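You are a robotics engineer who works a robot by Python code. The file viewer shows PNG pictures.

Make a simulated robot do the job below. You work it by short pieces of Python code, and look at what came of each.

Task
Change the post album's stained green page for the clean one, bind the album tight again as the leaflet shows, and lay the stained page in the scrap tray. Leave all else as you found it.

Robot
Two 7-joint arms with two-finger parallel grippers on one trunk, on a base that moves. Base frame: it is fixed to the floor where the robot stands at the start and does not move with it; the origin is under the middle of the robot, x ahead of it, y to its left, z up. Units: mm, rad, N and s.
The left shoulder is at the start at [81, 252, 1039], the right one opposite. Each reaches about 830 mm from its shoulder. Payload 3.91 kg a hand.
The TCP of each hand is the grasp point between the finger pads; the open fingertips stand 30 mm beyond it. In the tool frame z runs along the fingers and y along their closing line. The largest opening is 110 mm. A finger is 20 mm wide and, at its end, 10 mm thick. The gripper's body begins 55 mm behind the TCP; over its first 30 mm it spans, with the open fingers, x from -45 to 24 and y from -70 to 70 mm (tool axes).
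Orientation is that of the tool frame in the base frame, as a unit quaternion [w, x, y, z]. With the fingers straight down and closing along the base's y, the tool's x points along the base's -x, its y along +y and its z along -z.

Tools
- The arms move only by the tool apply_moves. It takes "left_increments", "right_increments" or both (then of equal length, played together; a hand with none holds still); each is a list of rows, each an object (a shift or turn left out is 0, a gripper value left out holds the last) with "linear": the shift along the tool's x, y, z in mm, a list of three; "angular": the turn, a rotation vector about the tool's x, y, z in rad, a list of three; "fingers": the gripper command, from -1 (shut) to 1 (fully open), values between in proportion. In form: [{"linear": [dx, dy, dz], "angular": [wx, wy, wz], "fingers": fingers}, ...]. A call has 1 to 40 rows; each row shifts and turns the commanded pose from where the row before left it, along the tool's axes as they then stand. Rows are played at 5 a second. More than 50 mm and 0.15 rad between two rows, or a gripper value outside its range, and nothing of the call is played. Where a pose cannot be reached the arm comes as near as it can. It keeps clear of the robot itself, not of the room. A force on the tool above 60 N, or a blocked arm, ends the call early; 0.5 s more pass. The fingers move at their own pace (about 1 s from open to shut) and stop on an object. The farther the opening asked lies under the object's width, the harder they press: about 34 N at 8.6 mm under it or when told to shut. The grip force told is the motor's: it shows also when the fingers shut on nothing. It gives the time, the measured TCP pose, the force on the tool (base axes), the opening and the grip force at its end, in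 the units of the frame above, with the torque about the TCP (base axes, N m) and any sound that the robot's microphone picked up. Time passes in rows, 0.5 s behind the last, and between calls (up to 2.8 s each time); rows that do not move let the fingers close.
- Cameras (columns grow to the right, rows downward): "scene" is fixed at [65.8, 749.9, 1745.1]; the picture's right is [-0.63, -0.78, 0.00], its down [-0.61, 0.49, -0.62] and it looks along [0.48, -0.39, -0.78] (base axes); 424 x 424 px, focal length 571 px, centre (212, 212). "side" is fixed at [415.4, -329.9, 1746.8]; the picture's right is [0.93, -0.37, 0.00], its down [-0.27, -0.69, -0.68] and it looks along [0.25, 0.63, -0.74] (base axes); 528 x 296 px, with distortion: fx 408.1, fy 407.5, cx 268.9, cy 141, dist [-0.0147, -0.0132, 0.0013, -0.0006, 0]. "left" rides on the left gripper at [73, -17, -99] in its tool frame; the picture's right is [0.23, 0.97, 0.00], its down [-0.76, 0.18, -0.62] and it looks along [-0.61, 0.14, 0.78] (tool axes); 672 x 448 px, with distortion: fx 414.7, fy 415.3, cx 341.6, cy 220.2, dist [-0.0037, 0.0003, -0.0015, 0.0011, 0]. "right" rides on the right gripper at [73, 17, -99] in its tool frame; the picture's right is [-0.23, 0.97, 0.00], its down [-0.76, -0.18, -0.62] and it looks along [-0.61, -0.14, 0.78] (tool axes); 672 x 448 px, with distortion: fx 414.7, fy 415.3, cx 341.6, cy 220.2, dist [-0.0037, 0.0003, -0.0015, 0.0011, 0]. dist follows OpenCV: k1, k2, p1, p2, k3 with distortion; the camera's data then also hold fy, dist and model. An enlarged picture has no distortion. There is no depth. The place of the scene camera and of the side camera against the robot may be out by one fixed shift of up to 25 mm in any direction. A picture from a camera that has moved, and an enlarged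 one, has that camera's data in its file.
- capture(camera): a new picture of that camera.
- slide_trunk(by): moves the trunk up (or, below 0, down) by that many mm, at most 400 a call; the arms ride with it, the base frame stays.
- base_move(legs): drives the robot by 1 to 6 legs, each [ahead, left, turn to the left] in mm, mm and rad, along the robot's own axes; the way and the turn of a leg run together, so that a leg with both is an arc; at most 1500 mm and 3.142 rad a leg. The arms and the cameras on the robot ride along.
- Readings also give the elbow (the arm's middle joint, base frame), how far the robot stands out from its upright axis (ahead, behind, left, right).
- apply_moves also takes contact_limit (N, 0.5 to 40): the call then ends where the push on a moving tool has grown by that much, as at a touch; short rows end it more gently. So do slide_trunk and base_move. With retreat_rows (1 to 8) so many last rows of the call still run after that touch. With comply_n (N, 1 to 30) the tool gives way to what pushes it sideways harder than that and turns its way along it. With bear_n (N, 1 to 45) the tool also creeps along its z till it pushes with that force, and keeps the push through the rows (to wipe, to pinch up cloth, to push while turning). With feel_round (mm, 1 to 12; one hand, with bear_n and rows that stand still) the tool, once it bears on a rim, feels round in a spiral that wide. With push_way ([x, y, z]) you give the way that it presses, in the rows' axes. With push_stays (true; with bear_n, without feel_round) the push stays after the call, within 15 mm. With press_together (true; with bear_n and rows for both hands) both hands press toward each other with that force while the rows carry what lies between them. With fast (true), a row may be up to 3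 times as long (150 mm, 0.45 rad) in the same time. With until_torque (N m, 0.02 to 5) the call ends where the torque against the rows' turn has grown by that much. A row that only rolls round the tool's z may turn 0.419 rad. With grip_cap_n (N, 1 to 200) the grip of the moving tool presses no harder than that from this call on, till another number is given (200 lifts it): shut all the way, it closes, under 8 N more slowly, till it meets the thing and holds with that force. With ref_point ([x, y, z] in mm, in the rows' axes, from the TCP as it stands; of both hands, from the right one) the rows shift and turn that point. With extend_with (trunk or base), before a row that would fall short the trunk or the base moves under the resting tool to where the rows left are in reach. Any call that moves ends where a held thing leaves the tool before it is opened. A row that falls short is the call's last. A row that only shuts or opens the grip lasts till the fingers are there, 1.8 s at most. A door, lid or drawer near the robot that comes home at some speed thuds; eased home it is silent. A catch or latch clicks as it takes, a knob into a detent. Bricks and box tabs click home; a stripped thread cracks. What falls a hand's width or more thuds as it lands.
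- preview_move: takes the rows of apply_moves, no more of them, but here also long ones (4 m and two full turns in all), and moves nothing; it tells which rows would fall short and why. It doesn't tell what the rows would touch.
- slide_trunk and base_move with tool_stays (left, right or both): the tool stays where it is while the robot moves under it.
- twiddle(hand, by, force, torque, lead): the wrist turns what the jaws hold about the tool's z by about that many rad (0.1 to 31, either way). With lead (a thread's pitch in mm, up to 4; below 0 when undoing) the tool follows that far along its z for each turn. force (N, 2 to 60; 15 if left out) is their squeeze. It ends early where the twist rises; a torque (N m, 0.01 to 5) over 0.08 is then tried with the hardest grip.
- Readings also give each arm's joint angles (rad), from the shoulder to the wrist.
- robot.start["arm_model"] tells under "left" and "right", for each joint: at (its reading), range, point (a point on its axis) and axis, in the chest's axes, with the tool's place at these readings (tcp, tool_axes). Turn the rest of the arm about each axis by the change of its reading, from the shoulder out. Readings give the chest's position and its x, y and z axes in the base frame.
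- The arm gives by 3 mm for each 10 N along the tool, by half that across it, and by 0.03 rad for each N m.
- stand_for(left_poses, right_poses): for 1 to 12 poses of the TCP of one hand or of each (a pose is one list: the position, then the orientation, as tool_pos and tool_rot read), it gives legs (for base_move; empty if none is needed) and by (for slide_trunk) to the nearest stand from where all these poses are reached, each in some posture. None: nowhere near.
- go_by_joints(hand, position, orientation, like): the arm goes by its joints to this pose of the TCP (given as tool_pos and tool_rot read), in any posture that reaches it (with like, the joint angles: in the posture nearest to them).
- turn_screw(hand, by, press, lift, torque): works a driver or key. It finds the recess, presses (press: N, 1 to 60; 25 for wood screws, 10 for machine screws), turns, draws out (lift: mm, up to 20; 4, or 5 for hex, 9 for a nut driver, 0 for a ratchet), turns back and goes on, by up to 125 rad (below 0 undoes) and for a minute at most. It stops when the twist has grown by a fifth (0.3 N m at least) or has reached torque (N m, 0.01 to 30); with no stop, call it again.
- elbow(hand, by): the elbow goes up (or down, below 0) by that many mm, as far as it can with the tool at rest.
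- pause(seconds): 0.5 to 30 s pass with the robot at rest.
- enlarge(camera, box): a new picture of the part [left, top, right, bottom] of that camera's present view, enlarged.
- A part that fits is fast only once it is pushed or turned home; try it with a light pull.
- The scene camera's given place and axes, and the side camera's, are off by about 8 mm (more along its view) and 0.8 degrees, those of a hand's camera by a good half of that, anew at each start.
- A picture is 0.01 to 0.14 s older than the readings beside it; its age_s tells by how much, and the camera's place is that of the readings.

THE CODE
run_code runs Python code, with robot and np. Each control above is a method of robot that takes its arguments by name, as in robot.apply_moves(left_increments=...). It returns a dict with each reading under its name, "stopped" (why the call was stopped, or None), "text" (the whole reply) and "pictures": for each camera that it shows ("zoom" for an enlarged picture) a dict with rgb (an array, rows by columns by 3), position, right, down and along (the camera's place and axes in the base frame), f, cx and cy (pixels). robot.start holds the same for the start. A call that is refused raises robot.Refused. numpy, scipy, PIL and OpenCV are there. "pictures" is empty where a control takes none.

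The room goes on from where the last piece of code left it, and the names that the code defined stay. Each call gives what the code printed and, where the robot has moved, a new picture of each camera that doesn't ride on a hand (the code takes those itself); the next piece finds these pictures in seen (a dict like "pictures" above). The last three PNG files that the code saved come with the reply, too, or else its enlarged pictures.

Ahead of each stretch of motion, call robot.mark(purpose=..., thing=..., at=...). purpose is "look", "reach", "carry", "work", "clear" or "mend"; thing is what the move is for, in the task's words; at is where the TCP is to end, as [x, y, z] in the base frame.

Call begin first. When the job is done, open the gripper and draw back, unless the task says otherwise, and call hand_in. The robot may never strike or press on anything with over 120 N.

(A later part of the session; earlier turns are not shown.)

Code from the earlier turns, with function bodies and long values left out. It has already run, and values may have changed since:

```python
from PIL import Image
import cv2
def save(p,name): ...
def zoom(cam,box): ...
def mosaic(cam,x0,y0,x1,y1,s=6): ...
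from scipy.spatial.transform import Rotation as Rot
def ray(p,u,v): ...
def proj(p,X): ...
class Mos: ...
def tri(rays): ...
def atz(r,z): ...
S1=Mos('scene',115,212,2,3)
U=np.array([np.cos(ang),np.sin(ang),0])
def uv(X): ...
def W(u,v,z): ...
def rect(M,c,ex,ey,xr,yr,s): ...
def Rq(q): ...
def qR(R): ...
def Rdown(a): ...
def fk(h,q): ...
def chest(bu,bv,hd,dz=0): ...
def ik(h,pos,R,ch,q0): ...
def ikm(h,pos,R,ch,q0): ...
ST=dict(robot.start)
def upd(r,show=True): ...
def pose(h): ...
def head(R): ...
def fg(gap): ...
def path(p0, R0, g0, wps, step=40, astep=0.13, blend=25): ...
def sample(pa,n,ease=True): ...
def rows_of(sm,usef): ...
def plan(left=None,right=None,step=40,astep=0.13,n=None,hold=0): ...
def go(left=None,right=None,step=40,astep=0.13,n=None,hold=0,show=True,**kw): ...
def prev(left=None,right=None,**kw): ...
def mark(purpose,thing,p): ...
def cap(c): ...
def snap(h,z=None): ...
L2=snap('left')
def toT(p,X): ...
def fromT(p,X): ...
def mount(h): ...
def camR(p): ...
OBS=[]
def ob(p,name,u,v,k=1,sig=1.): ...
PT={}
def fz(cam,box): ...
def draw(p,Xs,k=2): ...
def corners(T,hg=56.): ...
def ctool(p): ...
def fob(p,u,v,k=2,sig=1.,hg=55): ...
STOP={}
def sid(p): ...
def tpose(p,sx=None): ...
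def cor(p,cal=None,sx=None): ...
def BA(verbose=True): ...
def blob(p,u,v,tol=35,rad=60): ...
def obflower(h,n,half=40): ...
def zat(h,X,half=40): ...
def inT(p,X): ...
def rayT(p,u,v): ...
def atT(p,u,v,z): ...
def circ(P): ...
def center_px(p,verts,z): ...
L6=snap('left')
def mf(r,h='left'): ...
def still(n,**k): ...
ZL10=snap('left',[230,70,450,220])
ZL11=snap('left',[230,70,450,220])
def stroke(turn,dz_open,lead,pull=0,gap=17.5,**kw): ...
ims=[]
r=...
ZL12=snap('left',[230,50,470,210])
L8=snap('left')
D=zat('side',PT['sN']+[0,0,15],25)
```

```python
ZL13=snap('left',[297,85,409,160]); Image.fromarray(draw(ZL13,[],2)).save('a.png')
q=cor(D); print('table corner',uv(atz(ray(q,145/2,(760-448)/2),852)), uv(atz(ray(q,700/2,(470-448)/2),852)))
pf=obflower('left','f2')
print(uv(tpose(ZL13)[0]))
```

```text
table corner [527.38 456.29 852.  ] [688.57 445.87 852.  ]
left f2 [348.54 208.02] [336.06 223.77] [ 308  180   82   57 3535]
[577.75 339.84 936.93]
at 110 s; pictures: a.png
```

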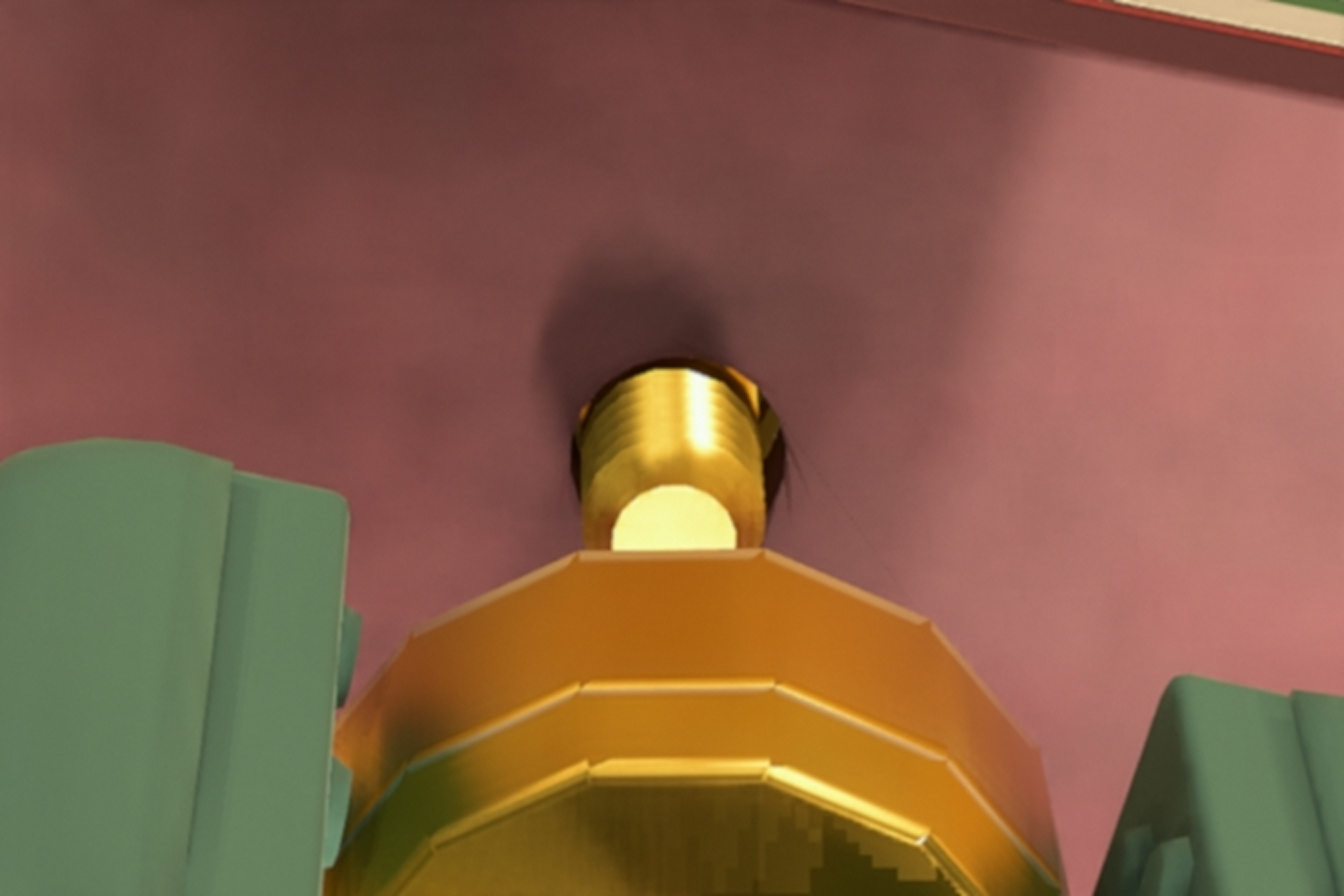

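```python
Rl=pose('left')[1]
pN=W(580,405,882)
mark('carry','near album screw',pN)
go(left=[(W(579,385,932),Rdown(-91),None),(W(580,405,915),None,None),(W(580,405,888),None,None)],step=22,show=False)
r=upd(robot.apply_moves(left_increments=[{'linear':[0,0,1.5]}]*8,contact_limit=2.5))
ZN1=snap('left',[230,70,450,220]); NUT1=pose('left'); print(uv(tpose(ZN1)[0]))
Image.fromarray(ZN1['rgb']).save('a.png')
```

```text
t 113.5 stopped: stopped in row 8 (left hand): the force on the tool changed by as much as was asked; the commanded pose now lies on the row's line, as far along as the tool got
  left [577.76 405.03 880.1 ] a=-91.20 tilt [ 0.38 -0.17] F [-0.95 -0.89 -0.7 ] T [-0.02, 0.0, 0.04] gap 21.9 grip 16.9
  right [617.48 163.48 909.8 ] a=0.07 tilt [ 0.11 -0.02] F [ 0.15 -0.4  10.2 ] T [-0.05, 0.06, 0.0] gap 8.4 grip 0.1
   ["left joints allow a turn about the tool's z of: [5.585, -0.524]", "stopped in row 8 (left hand): the force on the tool changed by as much as was asked; the commanded pose now lies on the row's line, as far along as the tool got"]
[577.79 404.78 879.75]
at 114 s; pictures: scene, side, a.png
```

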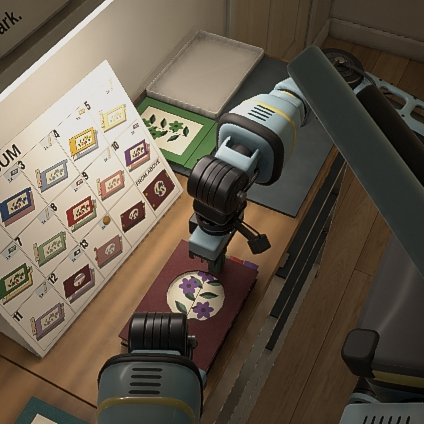

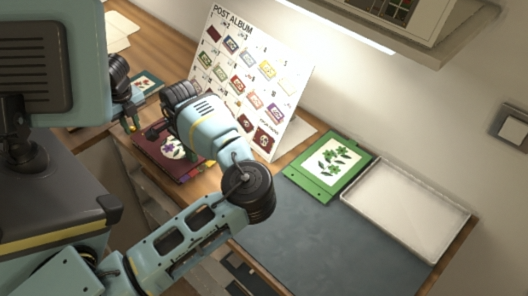

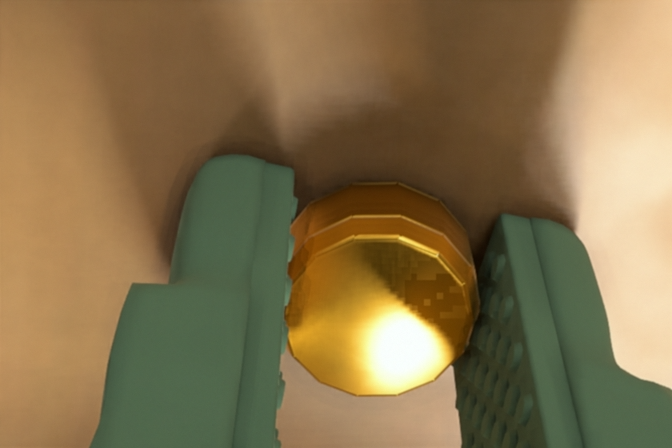

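```python
def rollrows(h,pts,roll,n,gap=None,delay=0):
    p,R=pose(h); sm=sample(path(p,R,0,[(x,None,None) for x in pts]),n); rows=[]
    w=np.ones(n); w[:delay]=0; w=w/w.sum()*roll
    for i in range(n):
        d={'linear':(R.T@(sm[i+1][0]-sm[i][0])).tolist(),'angular':[0,0,float(w[i])]}
        if gap is not None: d['fingers']=fg(gap)
        rows.append(d); R=R@Rot.from_rotvec([0,0,w[i]]).as_matrix()
    return rows
mark('clear','near album screw',W(578,405,915))
upd(robot.apply_moves(left_increments=[{'fingers':fg(36)},{'linear':[0,0,-8]},{'linear':[0,0,-17]}]),False)
pl=W(667.5,341,928)
mark('reach','far album screw',pl)
rows=rollrows('left',[W(590,398,935),W(650,352,938),pl],5.4,14)+still(2)
print(robot.preview_move(left_increments=rows)['text'])
r=upd(robot.apply_moves(left_increments=rows)); print(r['left_joint angles'])
L9=snap('left'); ZL14=zat('left',PT['sF'],56)
Image.fromarray(np.vstack([cv2.copyMakeBorder(draw(L9,list(PT.values()),1),0,0,0,672,0),draw(ZL14,[PT['sF']],2)])).save('a.png')
```

```text
every row is in reach
Traceback (most recent call last):
  File "code34", line 16, in <module>
    r=upd(robot.apply_moves(left_increments=rows)); print(r['left_joint angles'])
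          ~~~~~~~~~~~~~~~~~^^^^^^^^^^^^^^^^^^^^^^
Refused: row 1 steps farther than a row can; nothing moved
at 115 s; pictures: scene, side
```

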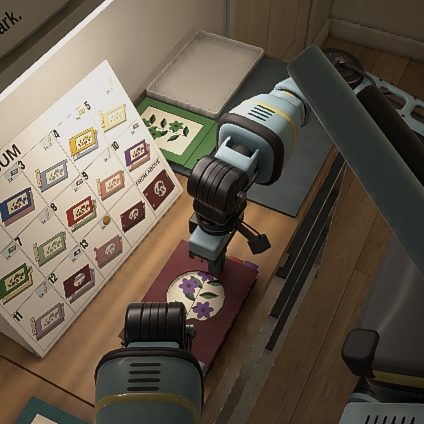

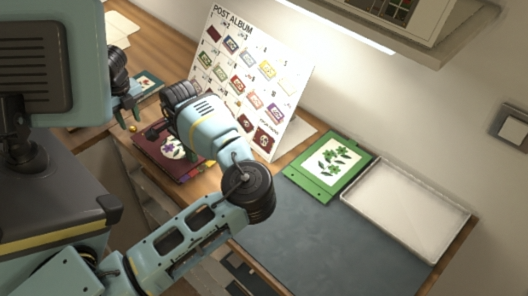

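```python
rows=rollrows('left',[W(590,398,935),W(650,352,938),pl],5.4,15)+still(2)
r=upd(robot.apply_moves(left_increments=rows,fast=True)); print(r['left_joint angles'])
L9=snap('left'); ZL14=zat('left',PT['sF'],56)
Image.fromarray(np.vstack([cv2.copyMakeBorder(draw(L9,list(PT.values()),1),0,0,0,672,0),draw(ZL14,[PT['sF']],2)])).save('a.png')
```

```text
t 118.5 stopped: None
  left [668.19 341.16 926.8 ] a=-40.74 tilt [-0.03 -0.25] F [0.  0.  0.1] T [0.01, 0.0, 0.01] gap 35.4 grip 0.0
  right [617.48 163.48 909.8 ] a=0.07 tilt [ 0.11 -0.02] F [-0.14 -1.03 10.5 ] T [-0.04, 0.03, -0.02] gap 8.4 grip 0.1
   ["left joints allow a turn about the tool's z of: [0.175, -5.76]"]
[-0.705, 2.487, 1.431, 1.747, -1.346, 1.562, -2.777]
at 118 s; pictures: scene, side, a.png
```

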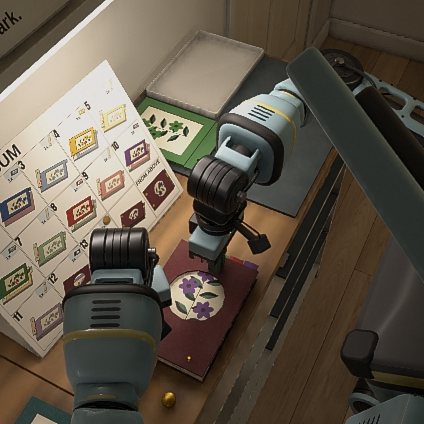

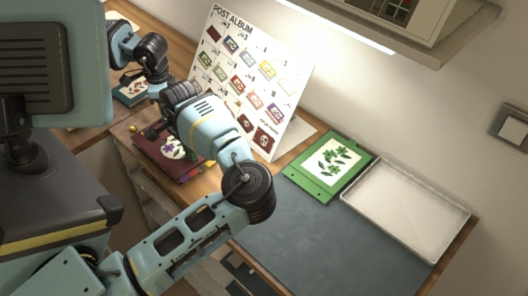

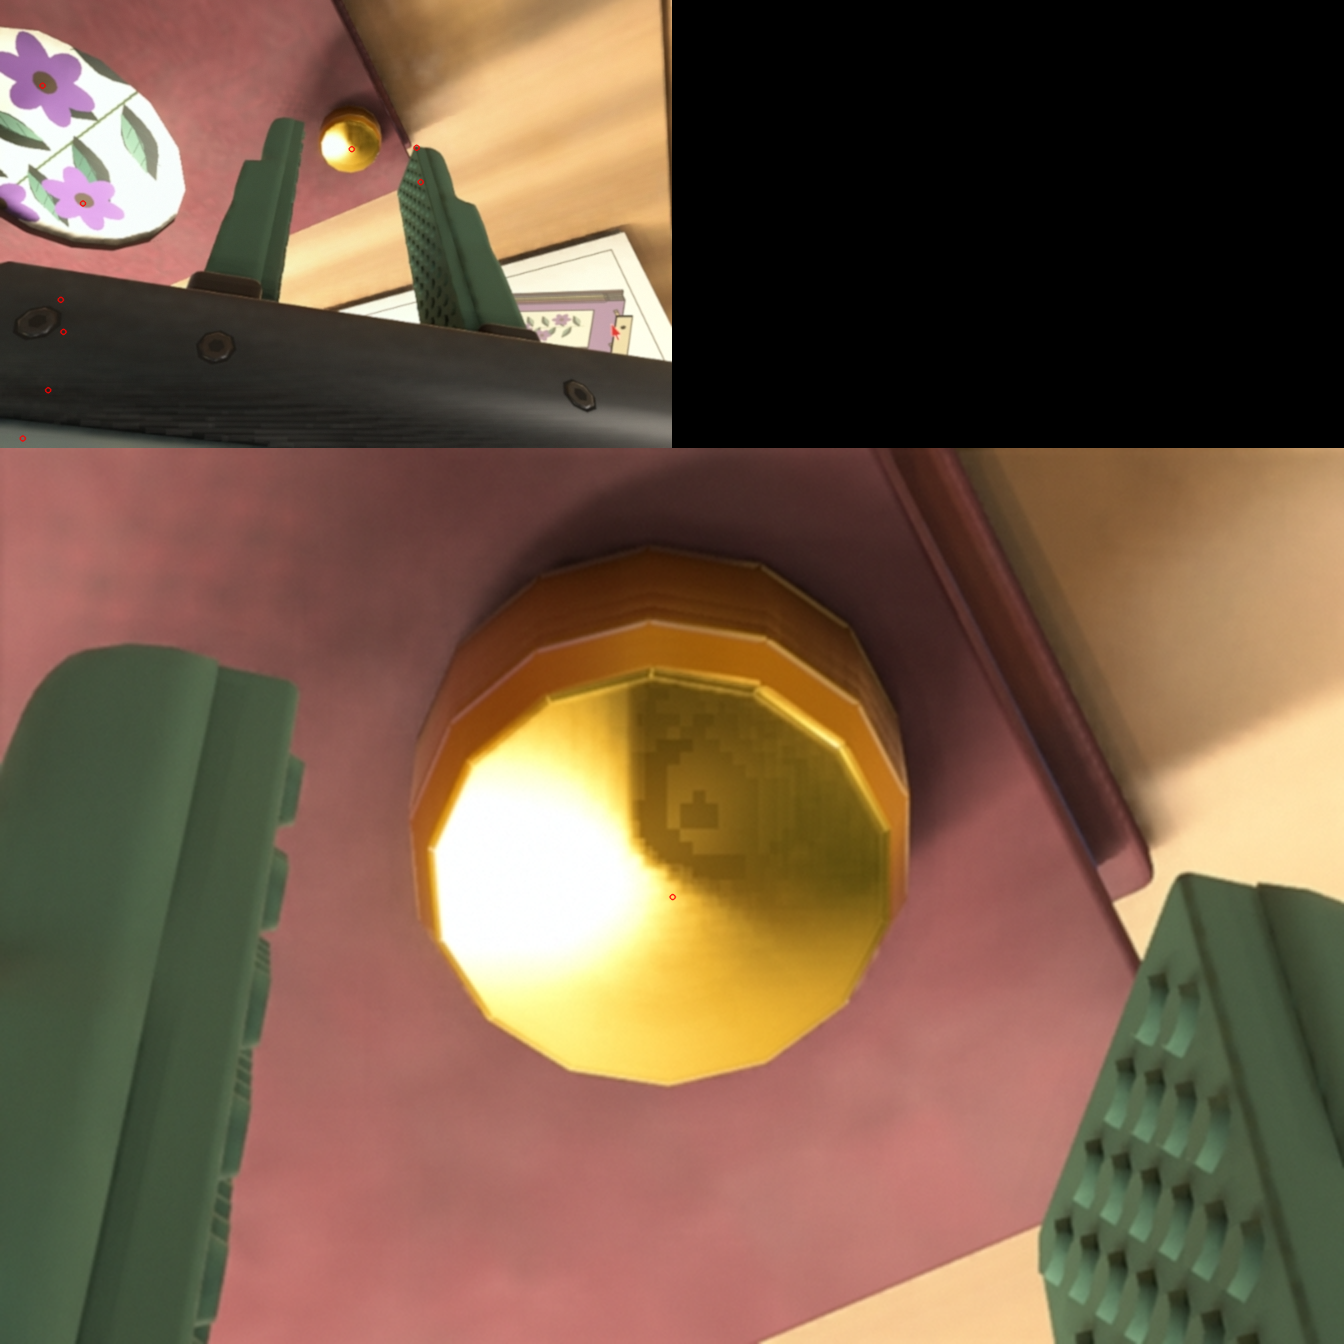

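```python
def nutT(p,verts,r0=10.485):
    f=lambda z:circ(np.array([atT(p,u,v,z) for u,v in verts]))
    r1,r2=f(20)[1],f(40)[1]; z=20+20*(r0-r1)/(r2-r1); return np.r_[f(z)[0],z]
def px(v,k=2,off=(0,0)): return (np.array(v,float)-off+.5)/k-.5
v=px([(652,671),(758,684),(843,743),(889,831),(848,1002),(768,1061),(668,1084),(569,1069),(488,1018),(440,940),(431,849),(470,763),(549,698)],2,(0,448))
c=nutT(ZL14,v); print(c, uv(tpose(ZL14)[0]+tpose(ZL14)[1]@c))
zt=tpose(ZL14)[0][2]-889.7; print(zt); zt=(zt+c[2])/2
c=np.r_[circ(np.array([atT(ZL14,a,b,zt) for a,b in v]))[0],zt]; print(c)
dz=c[2]-20.7
r=upd(robot.apply_moves(left_increments=[{'linear':[c[0]*.6,c[1]*.6,dz*.45]},{'linear':[c[0]*.4,c[1]*.4,dz*.4],'fingers':fg(30)},{'linear':[0,0,dz*.15]}]),False)
mark('work','undo far album screw',W(667.5,341,915))
r=upd(robot.apply_moves(left_increments=[{'fingers':fg(8)}]+[{'angular':[0,0,-.05]}]*2+still(2),until_torque=0.7))
Z15=snap('left',[230,70,450,220]); Image.fromarray(Z15['rgb']).save('a.png')
```

```text
[-0.52 -1.09 38.19] [667.34 339.84 888.67]
37.161762306376886
[-0.24 -1.17 37.68]
t 120.7 stopped: None
  left [668.91 339.84 911.9 ] a=-34.85 tilt [-0.06 -0.1 ] F [ 1.27  3.05 -0.6 ] T [0.12, -0.04, -0.15] gap 21.5 grip 33.8
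  right [617.52 163.57 909.8 ] a=0.07 tilt [ 0.11 -0.02] F [-0.6   0.38 10.1 ] T [-0.03, 0.08, -0.01] gap 8.4 grip 0.0
   ["left joints allow a turn about the tool's z of: [0.349, -5.76]"]
at 121 s; pictures: scene, side, a.png
```

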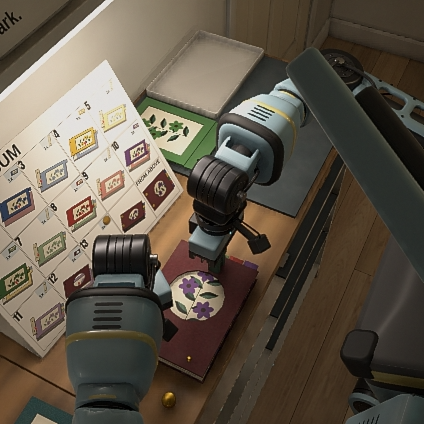

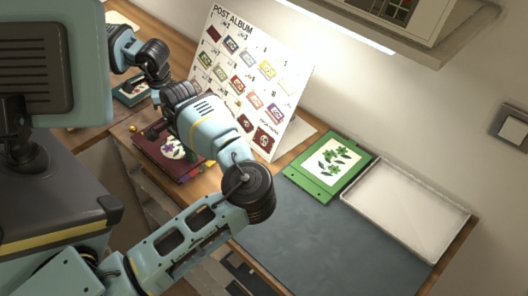

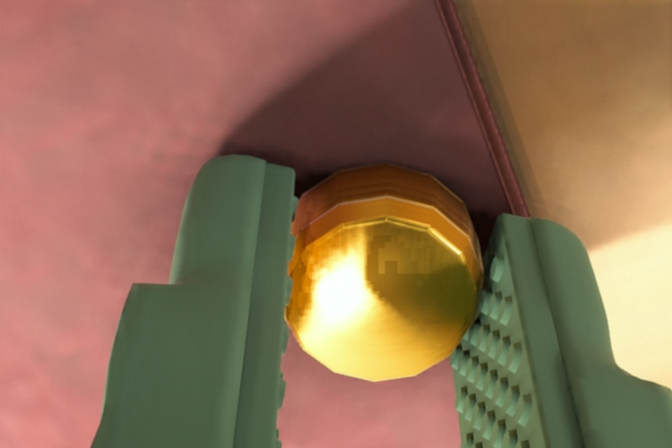

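```python
p,R=pose('left'); d=R.T@np.array(ST['left_contact_force'])*0.13; print(d)
r=upd(robot.apply_moves(left_increments=[{'linear':[d[0],d[1],0],'angular':[0,0,-.14]}]+[{'angular':[0,0,-.38],'linear':[0,0,-.06]}]*14+still(2)))
print(r['left_joint angles'])
ims=[snap('left',[230,70,450,220])['rgb']]
r=stroke(-5.5,0.8,1.1); ims.append(snap('left',[230,70,450,220])['rgb'])
r=stroke(-5.5,0.0,1.1); ims.append(snap('left',[230,70,450,220])['rgb'])
Image.fromarray(np.hstack([im[:,200:560] for im in ims])).save('a.png')
```

```text
[0.09 0.42 0.08]
t 124.3 stopped: None
  left [668.53 339.47 912.3 ] a=-81.94 tilt [ 0.09 -0.5 ] F [-1.81 -2.8  -0.4 ] T [0.03, 0.03, 0.02] gap 21.0 grip 33.9
  right [617.62 163.31 909.8 ] a=0.07 tilt [0.14 0.09] F [-0.1   0.26  9.2 ] T [-0.01, 0.07, -0.05] gap 8.4 grip 0.1
   ["left joints allow a turn about the tool's z of: [5.76, -0.175]"]
[-0.483, 2.553, 1.079, 1.759, -1.187, 1.309, 2.726]
132.2 None mean F [-1.53 -1.26 -0.17] T [-0.06, 0.0, -0.02] [668.46 340.05 912.4 ] 21.1 2.73 []
140.4 None mean F [ 0.67  0.24 -2.43] T [-0.02, 0.0, 0.03] [667.6  340.33 913.7 ] 21.1 2.731 []
at 140 s; pictures: scene, side, a.png
```

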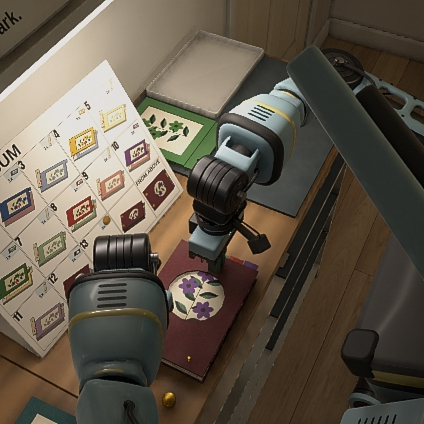

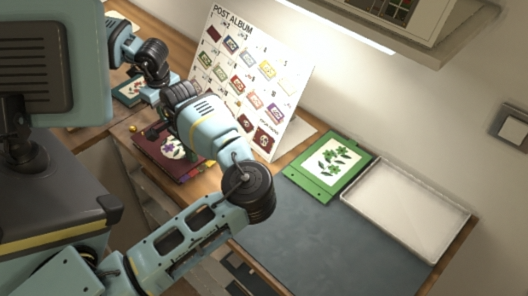

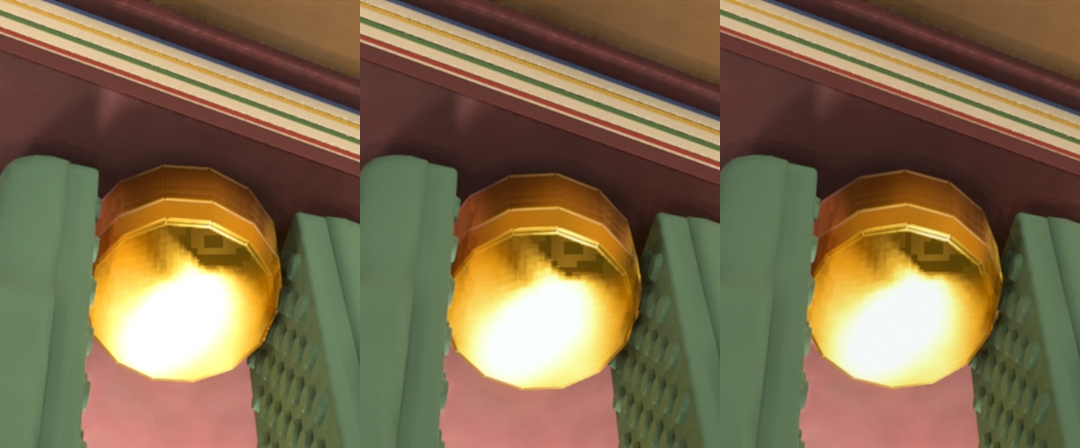

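```python
ims=[]
for i in range(3):
    r=stroke(-5.5,1.0,1.1,1.0); ims.append(snap('left',[230,70,450,220])['rgb'])
    if mf(r)[2]>-1.0: break
Image.fromarray(np.hstack([im[:,200:560] for im in ims])).save('a.png')
```

```text
148.6 None mean F [-1.33 -1.61 -3.75] T [-0.04, -0.01, 0.01] [667.78 340.24 913.8 ] 21.1 2.733 []
157.1 None mean F [ 0.81  0.61 -0.39] T [0.04, -0.01, -0.05] [667.22 341.92 916.7 ] 21.1 2.733 []
at 157 s; pictures: scene, side, a.png
```

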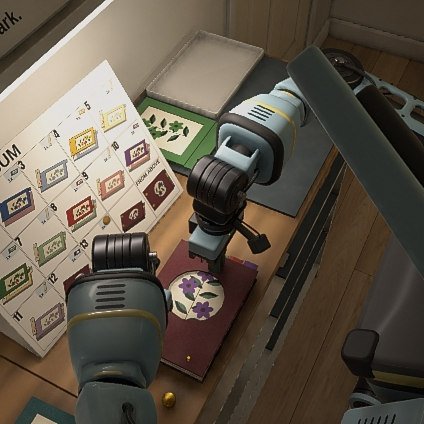

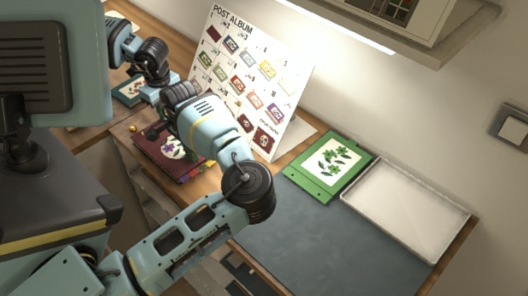

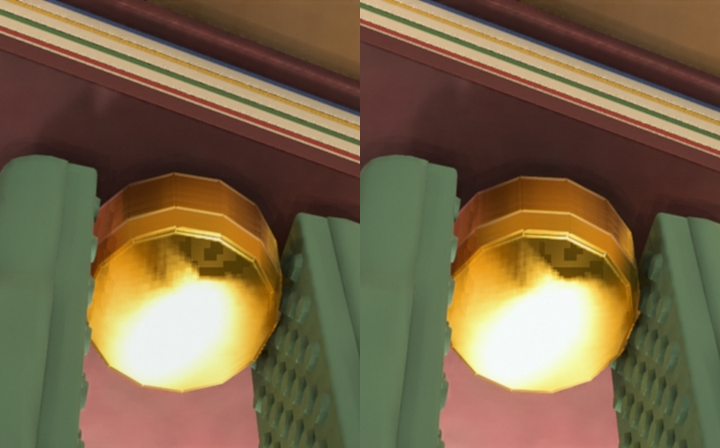

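```python
mark('carry','far album screw',W(640,405,880))
r=upd(robot.apply_moves(left_increments=[{'linear':[0,0,-3]},{'linear':[0,0,-6]},{'linear':[0,0,-8]}],contact_limit=4),False); print(r['stopped'])
assert r['stopped'] is None
go(left=[(W(660,358,940),None,None),(W(644,395,930),Rdown(-91),None),(W(640,405,912),None,None),(W(640,405,885),None,None)],step=22,show=False)
r=upd(robot.apply_moves(left_increments=[{'linear':[0,0,1.5]}]*6,contact_limit=2.5))
ZN2=snap('left',[230,70,450,220]); NUT2=pose('left'); print(uv(tpose(ZN2)[0]))
Image.fromarray(ZN2['rgb']).save('a.png')
win=np.array([atz(ray(cor(S1.t[int(v//424)][int(u//424)]),u%424,v%424),879.3) for u,v in [(500,345),(566,360),(620,396),(653,446),(661,507),(645,566),(603,614),(543,643),(474,651),(403,635),(347,595),(317,540),(312,484),(332,426),(376,380),(435,353)]])
print(uv(win),circ(uv(win)))
```

```text
None
t 161.8 stopped: stopped in row 6 (left hand): the force on the tool changed by as much as was asked; the commanded pose now lies on the row's line, as far along as the tool got
  left [640.63 406.48 879.8 ] a=-91.20 tilt [-0.03  0.26] F [ 0.44 -0.97 -0.3 ] T [0.03, -0.02, 0.0] gap 21.1 grip 13.5
  right [617.8  163.45 909.8 ] a=0.07 tilt [ 0.11 -0.02] F [-0.11  0.49 10.3 ] T [-0.04, 0.05, -0.02] gap 8.3 grip 0.1
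   ["left joints allow a turn about the tool's z of: [5.585, -0.524]", "stopped in row 6 (left hand): the force on the tool changed by as much as was asked; the commanded pose now lies on the row's line, as far along as the tool got"]
[640.33 406.31 879.61]
[[643.7  184.89 879.3 ]
 [624.06 180.62 879.3 ]
 [604.42 184.35 879.3 ]
 [588.38 194.97 879.3 ]
 [577.4  211.8  879.3 ]
 [572.96 230.73 879.3 ]
 [576.58 249.47 879.3 ]
 [587.22 265.   879.3 ]
 [602.97 275.87 879.3 ]
 [622.76 280.56 879.3 ]
 [642.71 276.88 879.3 ]
 [658.88 265.65 879.3 ]
 [669.25 250.61 879.3 ]
 [673.77 231.33 879.3 ]
 [670.09 212.03 879.3 ]
 [659.34 196.06 879.3 ]] (array([623.41, 230.6 ]), np.float64(50.03935662297917))
at 162 s; pictures: scene, side, a.png
```

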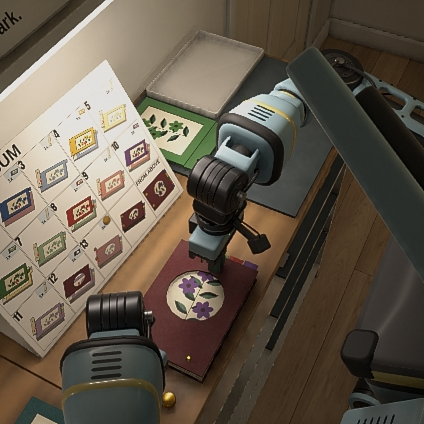

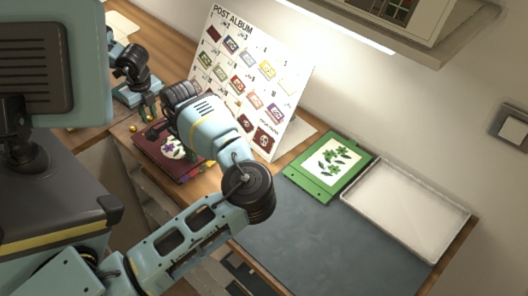

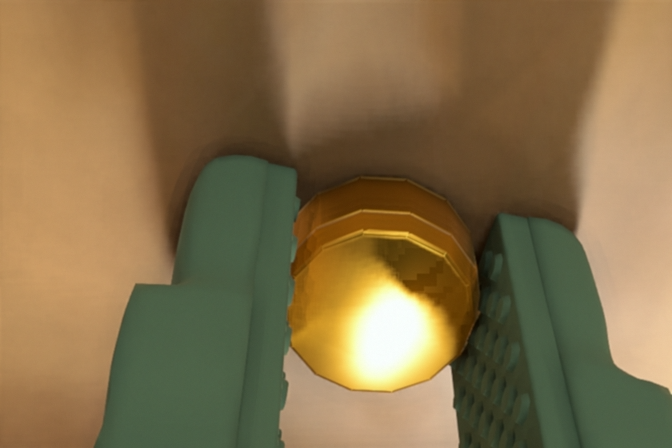

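```python
Rpark=Rot.from_rotvec(-np.deg2rad(12)*U).as_matrix()@Rdown(-90); print(uv(Rpark[:,2]))
pl=W(622,505,1000); pr=W(623,317,922)
mark('clear','far album screw',pl)
upd(robot.apply_moves(left_increments=[{'fingers':fg(36)},{'linear':[0,0,-8]},{'linear':[0,0,-20]}]),False)
mark('reach','album cover',pr)
kw=dict(left=[(W(635,435,955),None,50),(pl,Rpark,75)],right=[(W(618,165,928),None,20),(W(621,230,940),None,70),(W(623,300,936),None,90),(pr,Rdown(0.6),90)],step=28)
prev(**kw); r=go(hold=2,**kw); print(r['right_joint angles'],r['left_joint angles'])
L10=snap('left'); R10=snap('right')
PN=W(577.3,339.5,887); PF=W(667.4,340.5,887)
SP=Mos('scene',115,305,2,1)
Image.fromarray(np.vstack([np.hstack([draw(L10,[PN,PF],1),draw(R10,[PN,PF],1)]),cv2.copyMakeBorder(SP.rgb,0,0,0,496,0)])).save('a.png')
for p in SP.t[0]: p['cam']='scene'
```

```text
[-0.   -0.21 -0.98]
right hand would fall short: row 9 (row 9: the arm would meet the robot's body; short by 6.0 mm and 0.0 rad; the last pose is in reach with the trunk moved by 50.0 mm; with extend_with the robot looks for a place from which the rows are in reach)
t 166.0 stopped: None
  left [621.91 506.45 999.7 ] a=-90.20 tilt [  0.12 -11.98] F [-0.79 -0.3   0.2 ] T [0.01, 0.0, 0.0] gap 75.2 grip 0.1
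  right [623.4  312.66 921.4 ] a=0.66 tilt [0.02 0.11] F [-0.64  0.29 -0.7 ] T [0.0, -0.01, 0.01] gap 89.0 grip 0.1
   ["right hand out of reach, approached as far as the arm can: row 9 (row 9: the arm would meet the robot's body; short by 6.0 mm and 0.0 rad)", "left joints allow a turn about the tool's z of: [5.236, -1.222]", "right joints allow a turn about the tool's z of: [0.349, -1.222]"]
[2.264, -0.216, -1.478, 1.175, -1.503, 1.674, -1.751] [-0.284, 2.023, 1.119, 1.817, -1.079, 1.553, 2.22]
at 166 s; pictures: scene, side, a.png
```

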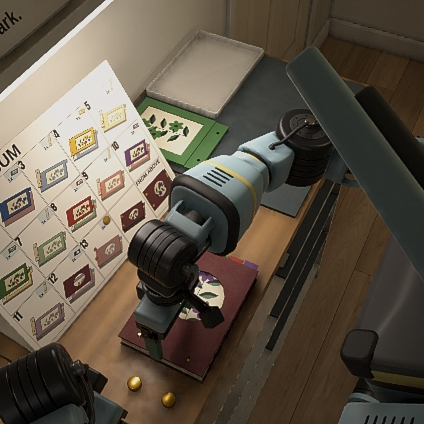

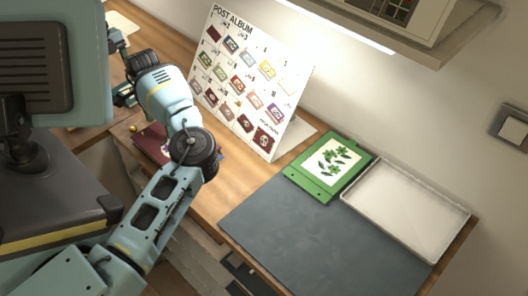

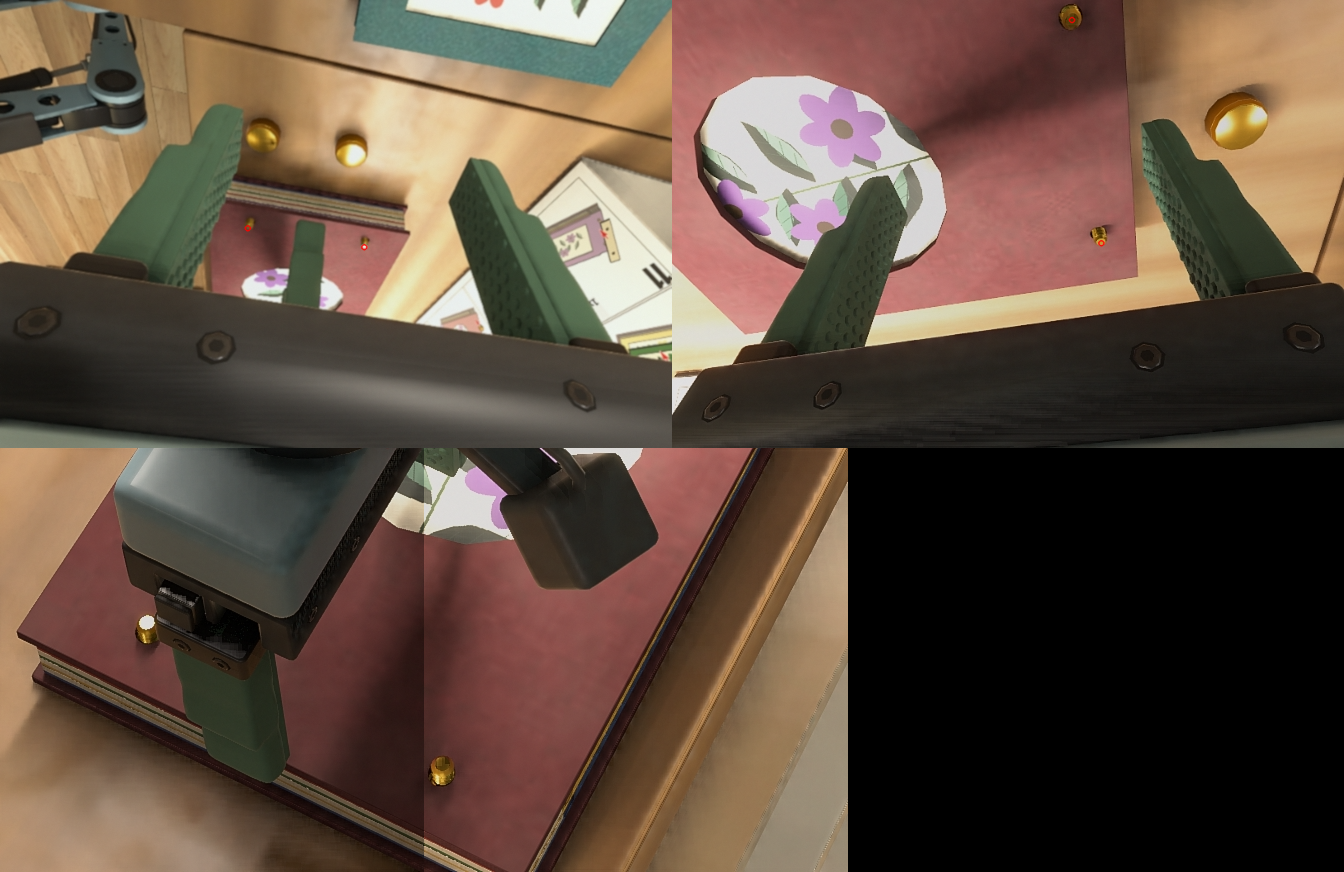

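```python
def P7(p,R): return [float(x) for x in p]+qR(R)
RP=[P7(W(623,325,905),Rdown(0)),P7(W(623,348,895),Rdown(0)),P7(W(560,270,900),Rdown(-90)),P7(W(560,-50,890),Rdown(-90)),P7(W(560,-330,890),Rdown(-90)),P7(W(850,-166,897),Rdown(0)),P7(W(835,-295,900),Rdown(-90)),P7(W(623,-250,885),Rdown(0))]
LP=[P7(W(668,340,910),Rdown(-90)),P7(W(578,340,910),Rdown(-90))]
print(robot.stand_for(right_poses=RP,left_poses=LP)['text'])
print(robot.stand_for(right_poses=RP)['text'])
print(robot.stand_for(right_poses=RP[:2])['text'])
prev(right=[(W(623,348,915),None,None)])
print(ST['trunk travel left (down, up)'],ST['chest position'],ST['right_elbow'],uv(ST['right_elbow']))
```

```text
legs: [[75.0, 0.0, 0.0], [0.0, 0.0, 0.262]]
by: 200.0
legs: [[75.0, 0.0, 0.0], [0.0, 0.0, 0.524]]
by: 200.0
legs: [[75.0, 0.0, 0.0], [0.0, 0.0, 0.262]]
by: 0.0
right hand would fall short: row 1, 2 (row 1: the arm would meet the robot's body; short by 18.0 mm and 0.0 rad; no clear posture reaches the last pose from here; it does with the base 71.0 mm ahead and 71.0 to the left; it does with the tool turned by [0.244, 0.105, 0.0] rad about the base axes; with extend_with the robot looks for a place from which the rows are in reach)
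[-301.0, 213.0] [121.4, 237.4, 1051.0] [489.2, 236.3, 1080.0] [ 543.1    14.05 1080.  ]
at 166 s; pictures: scene, side
```

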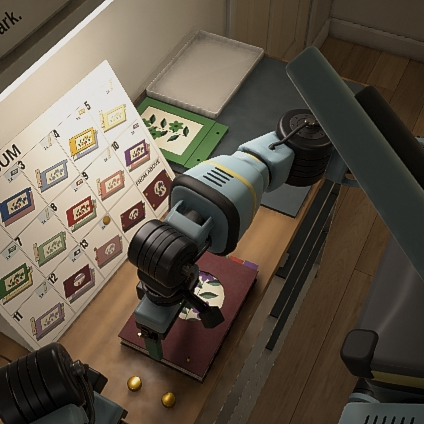

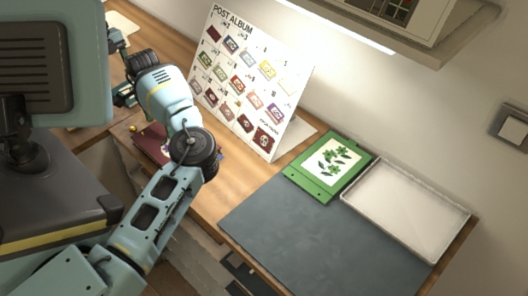

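```python
for nm,p,pts_ in [('L2',L2,[(232,62),(275,75),(310,130),(318,155),(248,120),(305,205)]),('L10',L10,[(112,22),(115,85)]),('L6',L6,[(178,25),(178,65),(105,120)])]:
    print(nm,[uv(atz(ray(cor(p),*a),0)).round(0) for a in pts_])
qr=np.array(ST['right_joint angles']); ql=np.array([-0.483,2.553,1.079,1.759,-1.187,1.309,1.0])
for bu,bv,hd,dz in [(145,160,24.5,0),(200,160,24.5,0),(200,160,32,0),(200,190,28,0),(220,160,32,0),(220,160,39,0),(200,160,32,100),(220,180,30,100),(220,160,39,200)]:
    ch=chest(bu,bv,hd,dz); out=[]
    for n,p,a in [('sp',(623,343,900),0),('alb',(560,270,900),-90),('sA',(560,-50,890),-90),('sB',(560,-330,890),-90),('cl',(850,-166,897),0),('tray',(835,-295,900),-90)]:
        q0=qr.copy(); q0[6]=-1.8-np.deg2rad(a)
        q,e,el,m=ikm('right',W(*p),Rdown(a),ch,q0); out.append('%s q2 %.2f q4 %.2f q7 %.2f%s'%(n,q[1],q[3],q[6],'!' if e>.2 else ''))
    for n,p in [('F',(668,340,910)),('N',(578,340,910))]:
        q,e,el,m=ikm('left',W(*p),Rdown(-180),ch,ql); out.append('%s q2 %.2f q4 %.2f%s'%(n,q[1],q[3],'!' if e>.2 else ''))
    print(bu,bv,hd,dz,' | '.join(out))
```

```text
L2 [array([144., 321.,   0.]), array([227., 241.,   0.]), array([232.,  60.,   0.]), array([214., -24.,   0.]), array([ 88., 166.,   0.]), array([  84., -171.,    0.])]
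L10 [array([ 69., -53.,   0.]), array([  39., -255.,    0.])]
L6 [array([242.,  94.,  -0.]), array([238.,   2.,   0.]), array([  45., -183.,    0.])]
145 160 24.5 0 sp q2 -0.33 q4 1.01 q7 -1.80 | alb q2 -0.05 q4 1.58 q7 0.06 | sA q2 0.93 q4 2.22 q7 -0.30 | sB q2 1.54 q4 1.92 q7 -1.18 | cl q2 0.39 q4 0.55 q7 -2.98 | tray q2 0.42 q4 0.20 q7 -1.80! | F q2 2.49 q4 1.75 | N q2 2.37 q4 2.11
200 160 24.5 0 sp q2 -0.29 q4 1.26 q7 -1.60 | alb q2 -0.06 q4 1.75 q7 0.24 | sA q2 0.99 q4 2.41 q7 -0.16 | sB q2 1.74 q4 2.09 q7 -1.18 | cl q2 0.65 q4 1.09 q7 -2.72 | tray q2 0.80 q4 0.96 q7 -1.45 | F q2 2.41 q4 1.98 | N q2 2.32 q4 2.30
200 160 32 0 sp q2 -0.11 q4 1.42 q7 -1.48 | alb q2 0.08 q4 1.87 q7 0.34 | sA q2 1.18 q4 2.49 q7 -0.14! | sB q2 1.97 q4 2.15 q7 -1.24 | cl q2 0.90 q4 1.28 q7 -2.65 | tray q2 1.06 q4 1.14 q7 -1.38 | F q2 2.55 q4 1.88! | N q2 2.50 q4 2.18
200 190 28 0 sp q2 -0.11 q4 1.46 q7 -1.51 | alb q2 0.09 q4 1.90 q7 0.30 | sA q2 1.20 q4 2.47 q7 -0.25 | sB q2 1.87 q4 2.04 q7 -1.31 | cl q2 0.81 q4 1.15 q7 -2.75 | tray q2 0.92 q4 0.96 q7 -1.51 | F q2 2.55 q4 1.91! | N q2 2.50 q4 2.21
220 160 32 0 sp q2 -0.11 q4 1.49 q7 -1.42 | alb q2 0.07 q4 1.92 q7 0.41 | sA q2 1.17 q4 2.49 q7 -0.14! | sB q2 2.04 q4 2.20 q7 -1.25 | cl q2 0.96 q4 1.39 q7 -2.60 | tray q2 1.13 q4 1.26 q7 -1.33 | F q2 2.55 q4 1.94! | N q2 2.48 q4 2.25
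220 160 39 0 sp q2 0.04 q4 1.62 q7 -1.32 | alb q2 0.20 q4 2.03 q7 0.51 | sA q2 1.35 q4 2.49 q7 -0.18! | sB q2 2.24 q4 2.22 q7 -1.33 | cl q2 1.18 q4 1.52 q7 -2.56 | tray q2 1.36 q4 1.37 q7 -1.31 | F q2 2.55 q4 1.96! | N q2 2.55 q4 2.18!
200 160 32 100 sp q2 -0.11 q4 1.42 q7 -1.47 | alb q2 0.08 q4 1.87 q7 0.36 | sA q2 1.15 q4 2.49 q7 -0.09! | sB q2 1.92 q4 2.14 q7 -1.22 | cl q2 0.91 q4 1.28 q7 -2.64 | tray q2 1.08 q4 1.14 q7 -1.37 | F q2 2.55 q4 1.89! | N q2 2.54 q4 2.19
220 180 30 100 sp q2 -0.10 q4 1.53 q7 -1.41 | alb q2 0.08 q4 1.95 q7 0.41 | sA q2 1.17 q4 2.49 q7 -0.16! | sB q2 1.94 q4 2.12 q7 -1.28 | cl q2 0.93 q4 1.33 q7 -2.64 | tray q2 1.09 q4 1.17 q7 -1.39 | F q2 2.55 q4 1.97! | N q2 2.55 q4 2.27
220 160 39 200 sp q2 0.03 q4 1.53 q7 -1.37 | alb q2 0.19 q4 1.93 q7 0.47 | sA q2 1.29 q4 2.49 q7 0.02! | sB q2 2.02 q4 2.09 q7 -1.20 | cl q2 1.12 q4 1.42 q7 -2.57 | tray q2 1.29 q4 1.26 q7 -1.34 | F q2 2.55 q4 1.92! | N q2 2.55 q4 2.13!
at 166 s; pictures: none, as the robot has not moved
```

```python
def legto(bu,bv,hd):
    x,y,h0=ST['robot x, y, heading']; th=np.deg2rad(hd)-h0
    d=Rot.from_euler('z',-h0).apply(W(bu,bv,0)-[x,y,0])[:2]
    M=np.array([[np.sin(th),-(1-np.cos(th))],[1-np.cos(th),np.sin(th)]])/th if abs(th)>1e-4 else np.eye(2)
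    l=np.linalg.solve(M,d); return [float(l[0]),float(l[1]),float(th)]
mark('reach','album cover',W(623,317,922))
leg=legto(190,165,32); print(leg)
r=upd(robot.base_move(legs=[leg],tool_stays='both')); print(r['right_joint angles'],r['left_joint angles'],r['robot x, y, heading'])
prev(right=[(W(623,350,895),None,None)])
prev(right=[(W(590,0,930),Rdown(-90),None),(W(590,-50,890),None,None)])
prev(right=[(W(570,-330,890),Rdown(-90),None)])
prev(right=[(W(850,-166,897),Rdown(0),None)])
prev(left=[(W(668,340,910),Rdown(-100),None)])
L10=snap('left'); R10=snap('right')
ZP=[zat('right',PN,40),zat('right',PF,40),zat('left',PN,38),zat('left',PF,38),zat('scene',PN,35),zat('scene',PF,35)]
def crop(p,X,k=3,w=75):
    q=proj(cor(p),X)[0]; x0=int(np.clip(q[0]-w,0,p['rgb'].shape[1]-2*w)); y0=int(np.clip(q[1]-w,0,p['rgb'].shape[0]-2*w)); p['off']=(x0,y0); p['k']=k
    return cv2.resize(p['rgb'][y0:y0+2*w,x0:x0+2*w],None,fx=k,fy=k,interpolation=cv2.INTER_CUBIC)
ims=[crop(p,X) for p,X in zip(ZP,[PN,PF]*3)]
Image.fromarray(np.vstack([np.hstack(ims[0::2]),np.hstack(ims[1::2])])).save('a.png')
```

```text
[46.00514604496063, -2.2704713013388873, 0.13050536063818546]
t 167.8 stopped: None
  left [621.93 505.77 998.5 ] a=-89.94 tilt [  0.15 -11.98] F [-0.13  0.93 -0.1 ] T [-0.01, 0.01, -0.02] gap 75.2 grip 0.1
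  right [623.32 311.27 922.7 ] a=0.52 tilt [-0.14 -0.09] F [ 0.34 -0.7  -0.4 ] T [0.0, 0.0, -0.05] gap 89.0 grip 0.1
[2.248, -0.014, -1.468, 1.522, -1.478, 1.677, -1.473] [-0.332, 2.131, 1.168, 1.873, -1.038, 1.499, 2.241] [102.6, 231.9, 0.557]
every row is in reach
every row is in reach
every row is in reach
every row is in reach
left hand would fall short: row 6, 7 (row 6: the arm would meet the other arm; short by 28.0 mm and 0.035 rad; the last pose is in reach with the trunk moved by 150.0 mm; with extend_with the robot looks for a place from which the rows are in reach)
at 168 s; pictures: scene, side, a.png
```

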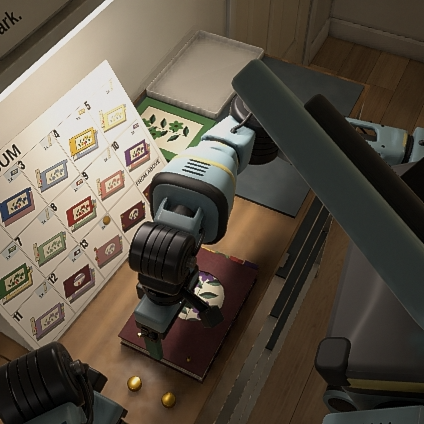

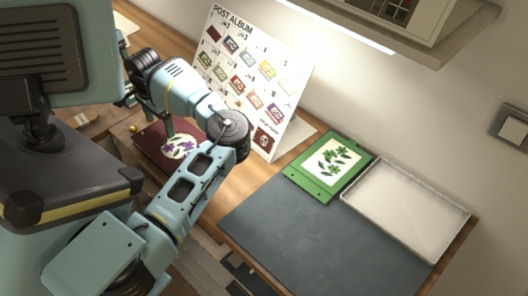

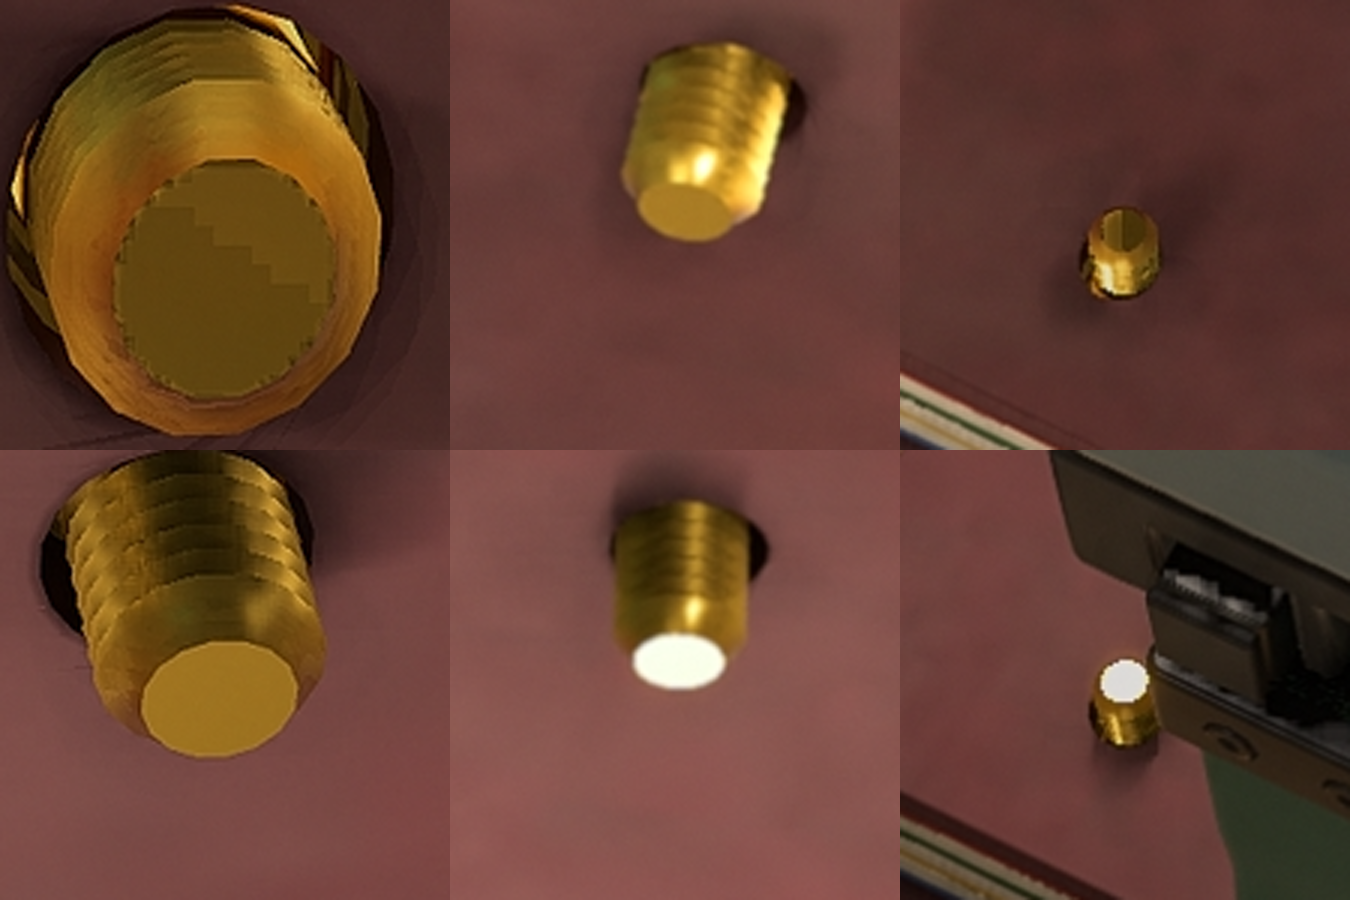

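```python
OBS[:]=[o for o in OBS if o[0] is not pf]
def cpx(p,u,v): return (u+.5)/p['k']-.5+p['off'][0],(v+.5)/p['k']-.5+p['off'][1]
for p,n,a in zip(ZP,['pN','pF']*3,[(225,279),(220,249),(238,211),(229,211),(222,230),(224,231)]): ob(p,n,*cpx(p,*a),sig=.6)
PT['f1b']=PT['f1'].copy(); PT['f2b']=PT['f2'].copy()
pa=obflower('right','f2b'); pb=obflower('scene','f2b',35); pc=obflower('side','f2b',25)
del PT['f1b']
s=BA()
for n in('pN','pF','f2b'): print(n,uv(PT[n]),inT(R10,PT[n]))
print(np.linalg.norm(PT['pN']-PT['pF']),uv(tpose(R10)[0]),STOP[sid(R10)]['x'],STOP[sid(L10)]['x'])
ZW=snap('right',[150,90,510,330]); Image.fromarray(draw(ZW,[],2)).save('a.png')
```

```text
right f2b [350.79 237.02] [336.64 223.83] [ 291  184  120  106 9615]
scene f2b [159.34 197.43] [212.03 211.87] [122 164  73  68 779]
side f2b [256.68 157.18] [264.1  147.71] [ 215    0  142  213 3176]
scene [-1.1   7.79 12.06] [-0.15 -0.51 -0.36]
side [11.55 12.31 20.76] [-0.    0.   -0.02]
left [-3.8  -1.21  4.81] [-0.21 -0.16 -0.05]
right [ 0.7  -4.91 -2.96] [ 0.   -0.35 -0.56]
shift [  7.45  -2.35 -18.6 ] finger [ 9.69  0.88 29.5 ]
rms 3.1530357333419623 [('scene', 'f2b', array([40.1, 13.1])), ('side', 'f2b', array([ 6.5, -9.3])), ('F', 2, array([0.6, 2.5])), ('F', 3, array([-0.3, -2.1]))]
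pN [577.93 339.43 886.22] [44.74 28.18 36.38]
pF [667.83 340.5  886.43] [-45.16  28.41  35.87]
f2b [601.11 248.27 873.14] [ 22.37 -63.18  49.48]
89.90636746884798 [623.05 311.71 922.48] [-0.24  0.07 -0.42  0.    0.   -0.  ] [ 0.19  0.16  0.2  -0.   -0.   -0.  ]
at 168 s; pictures: a.png
```

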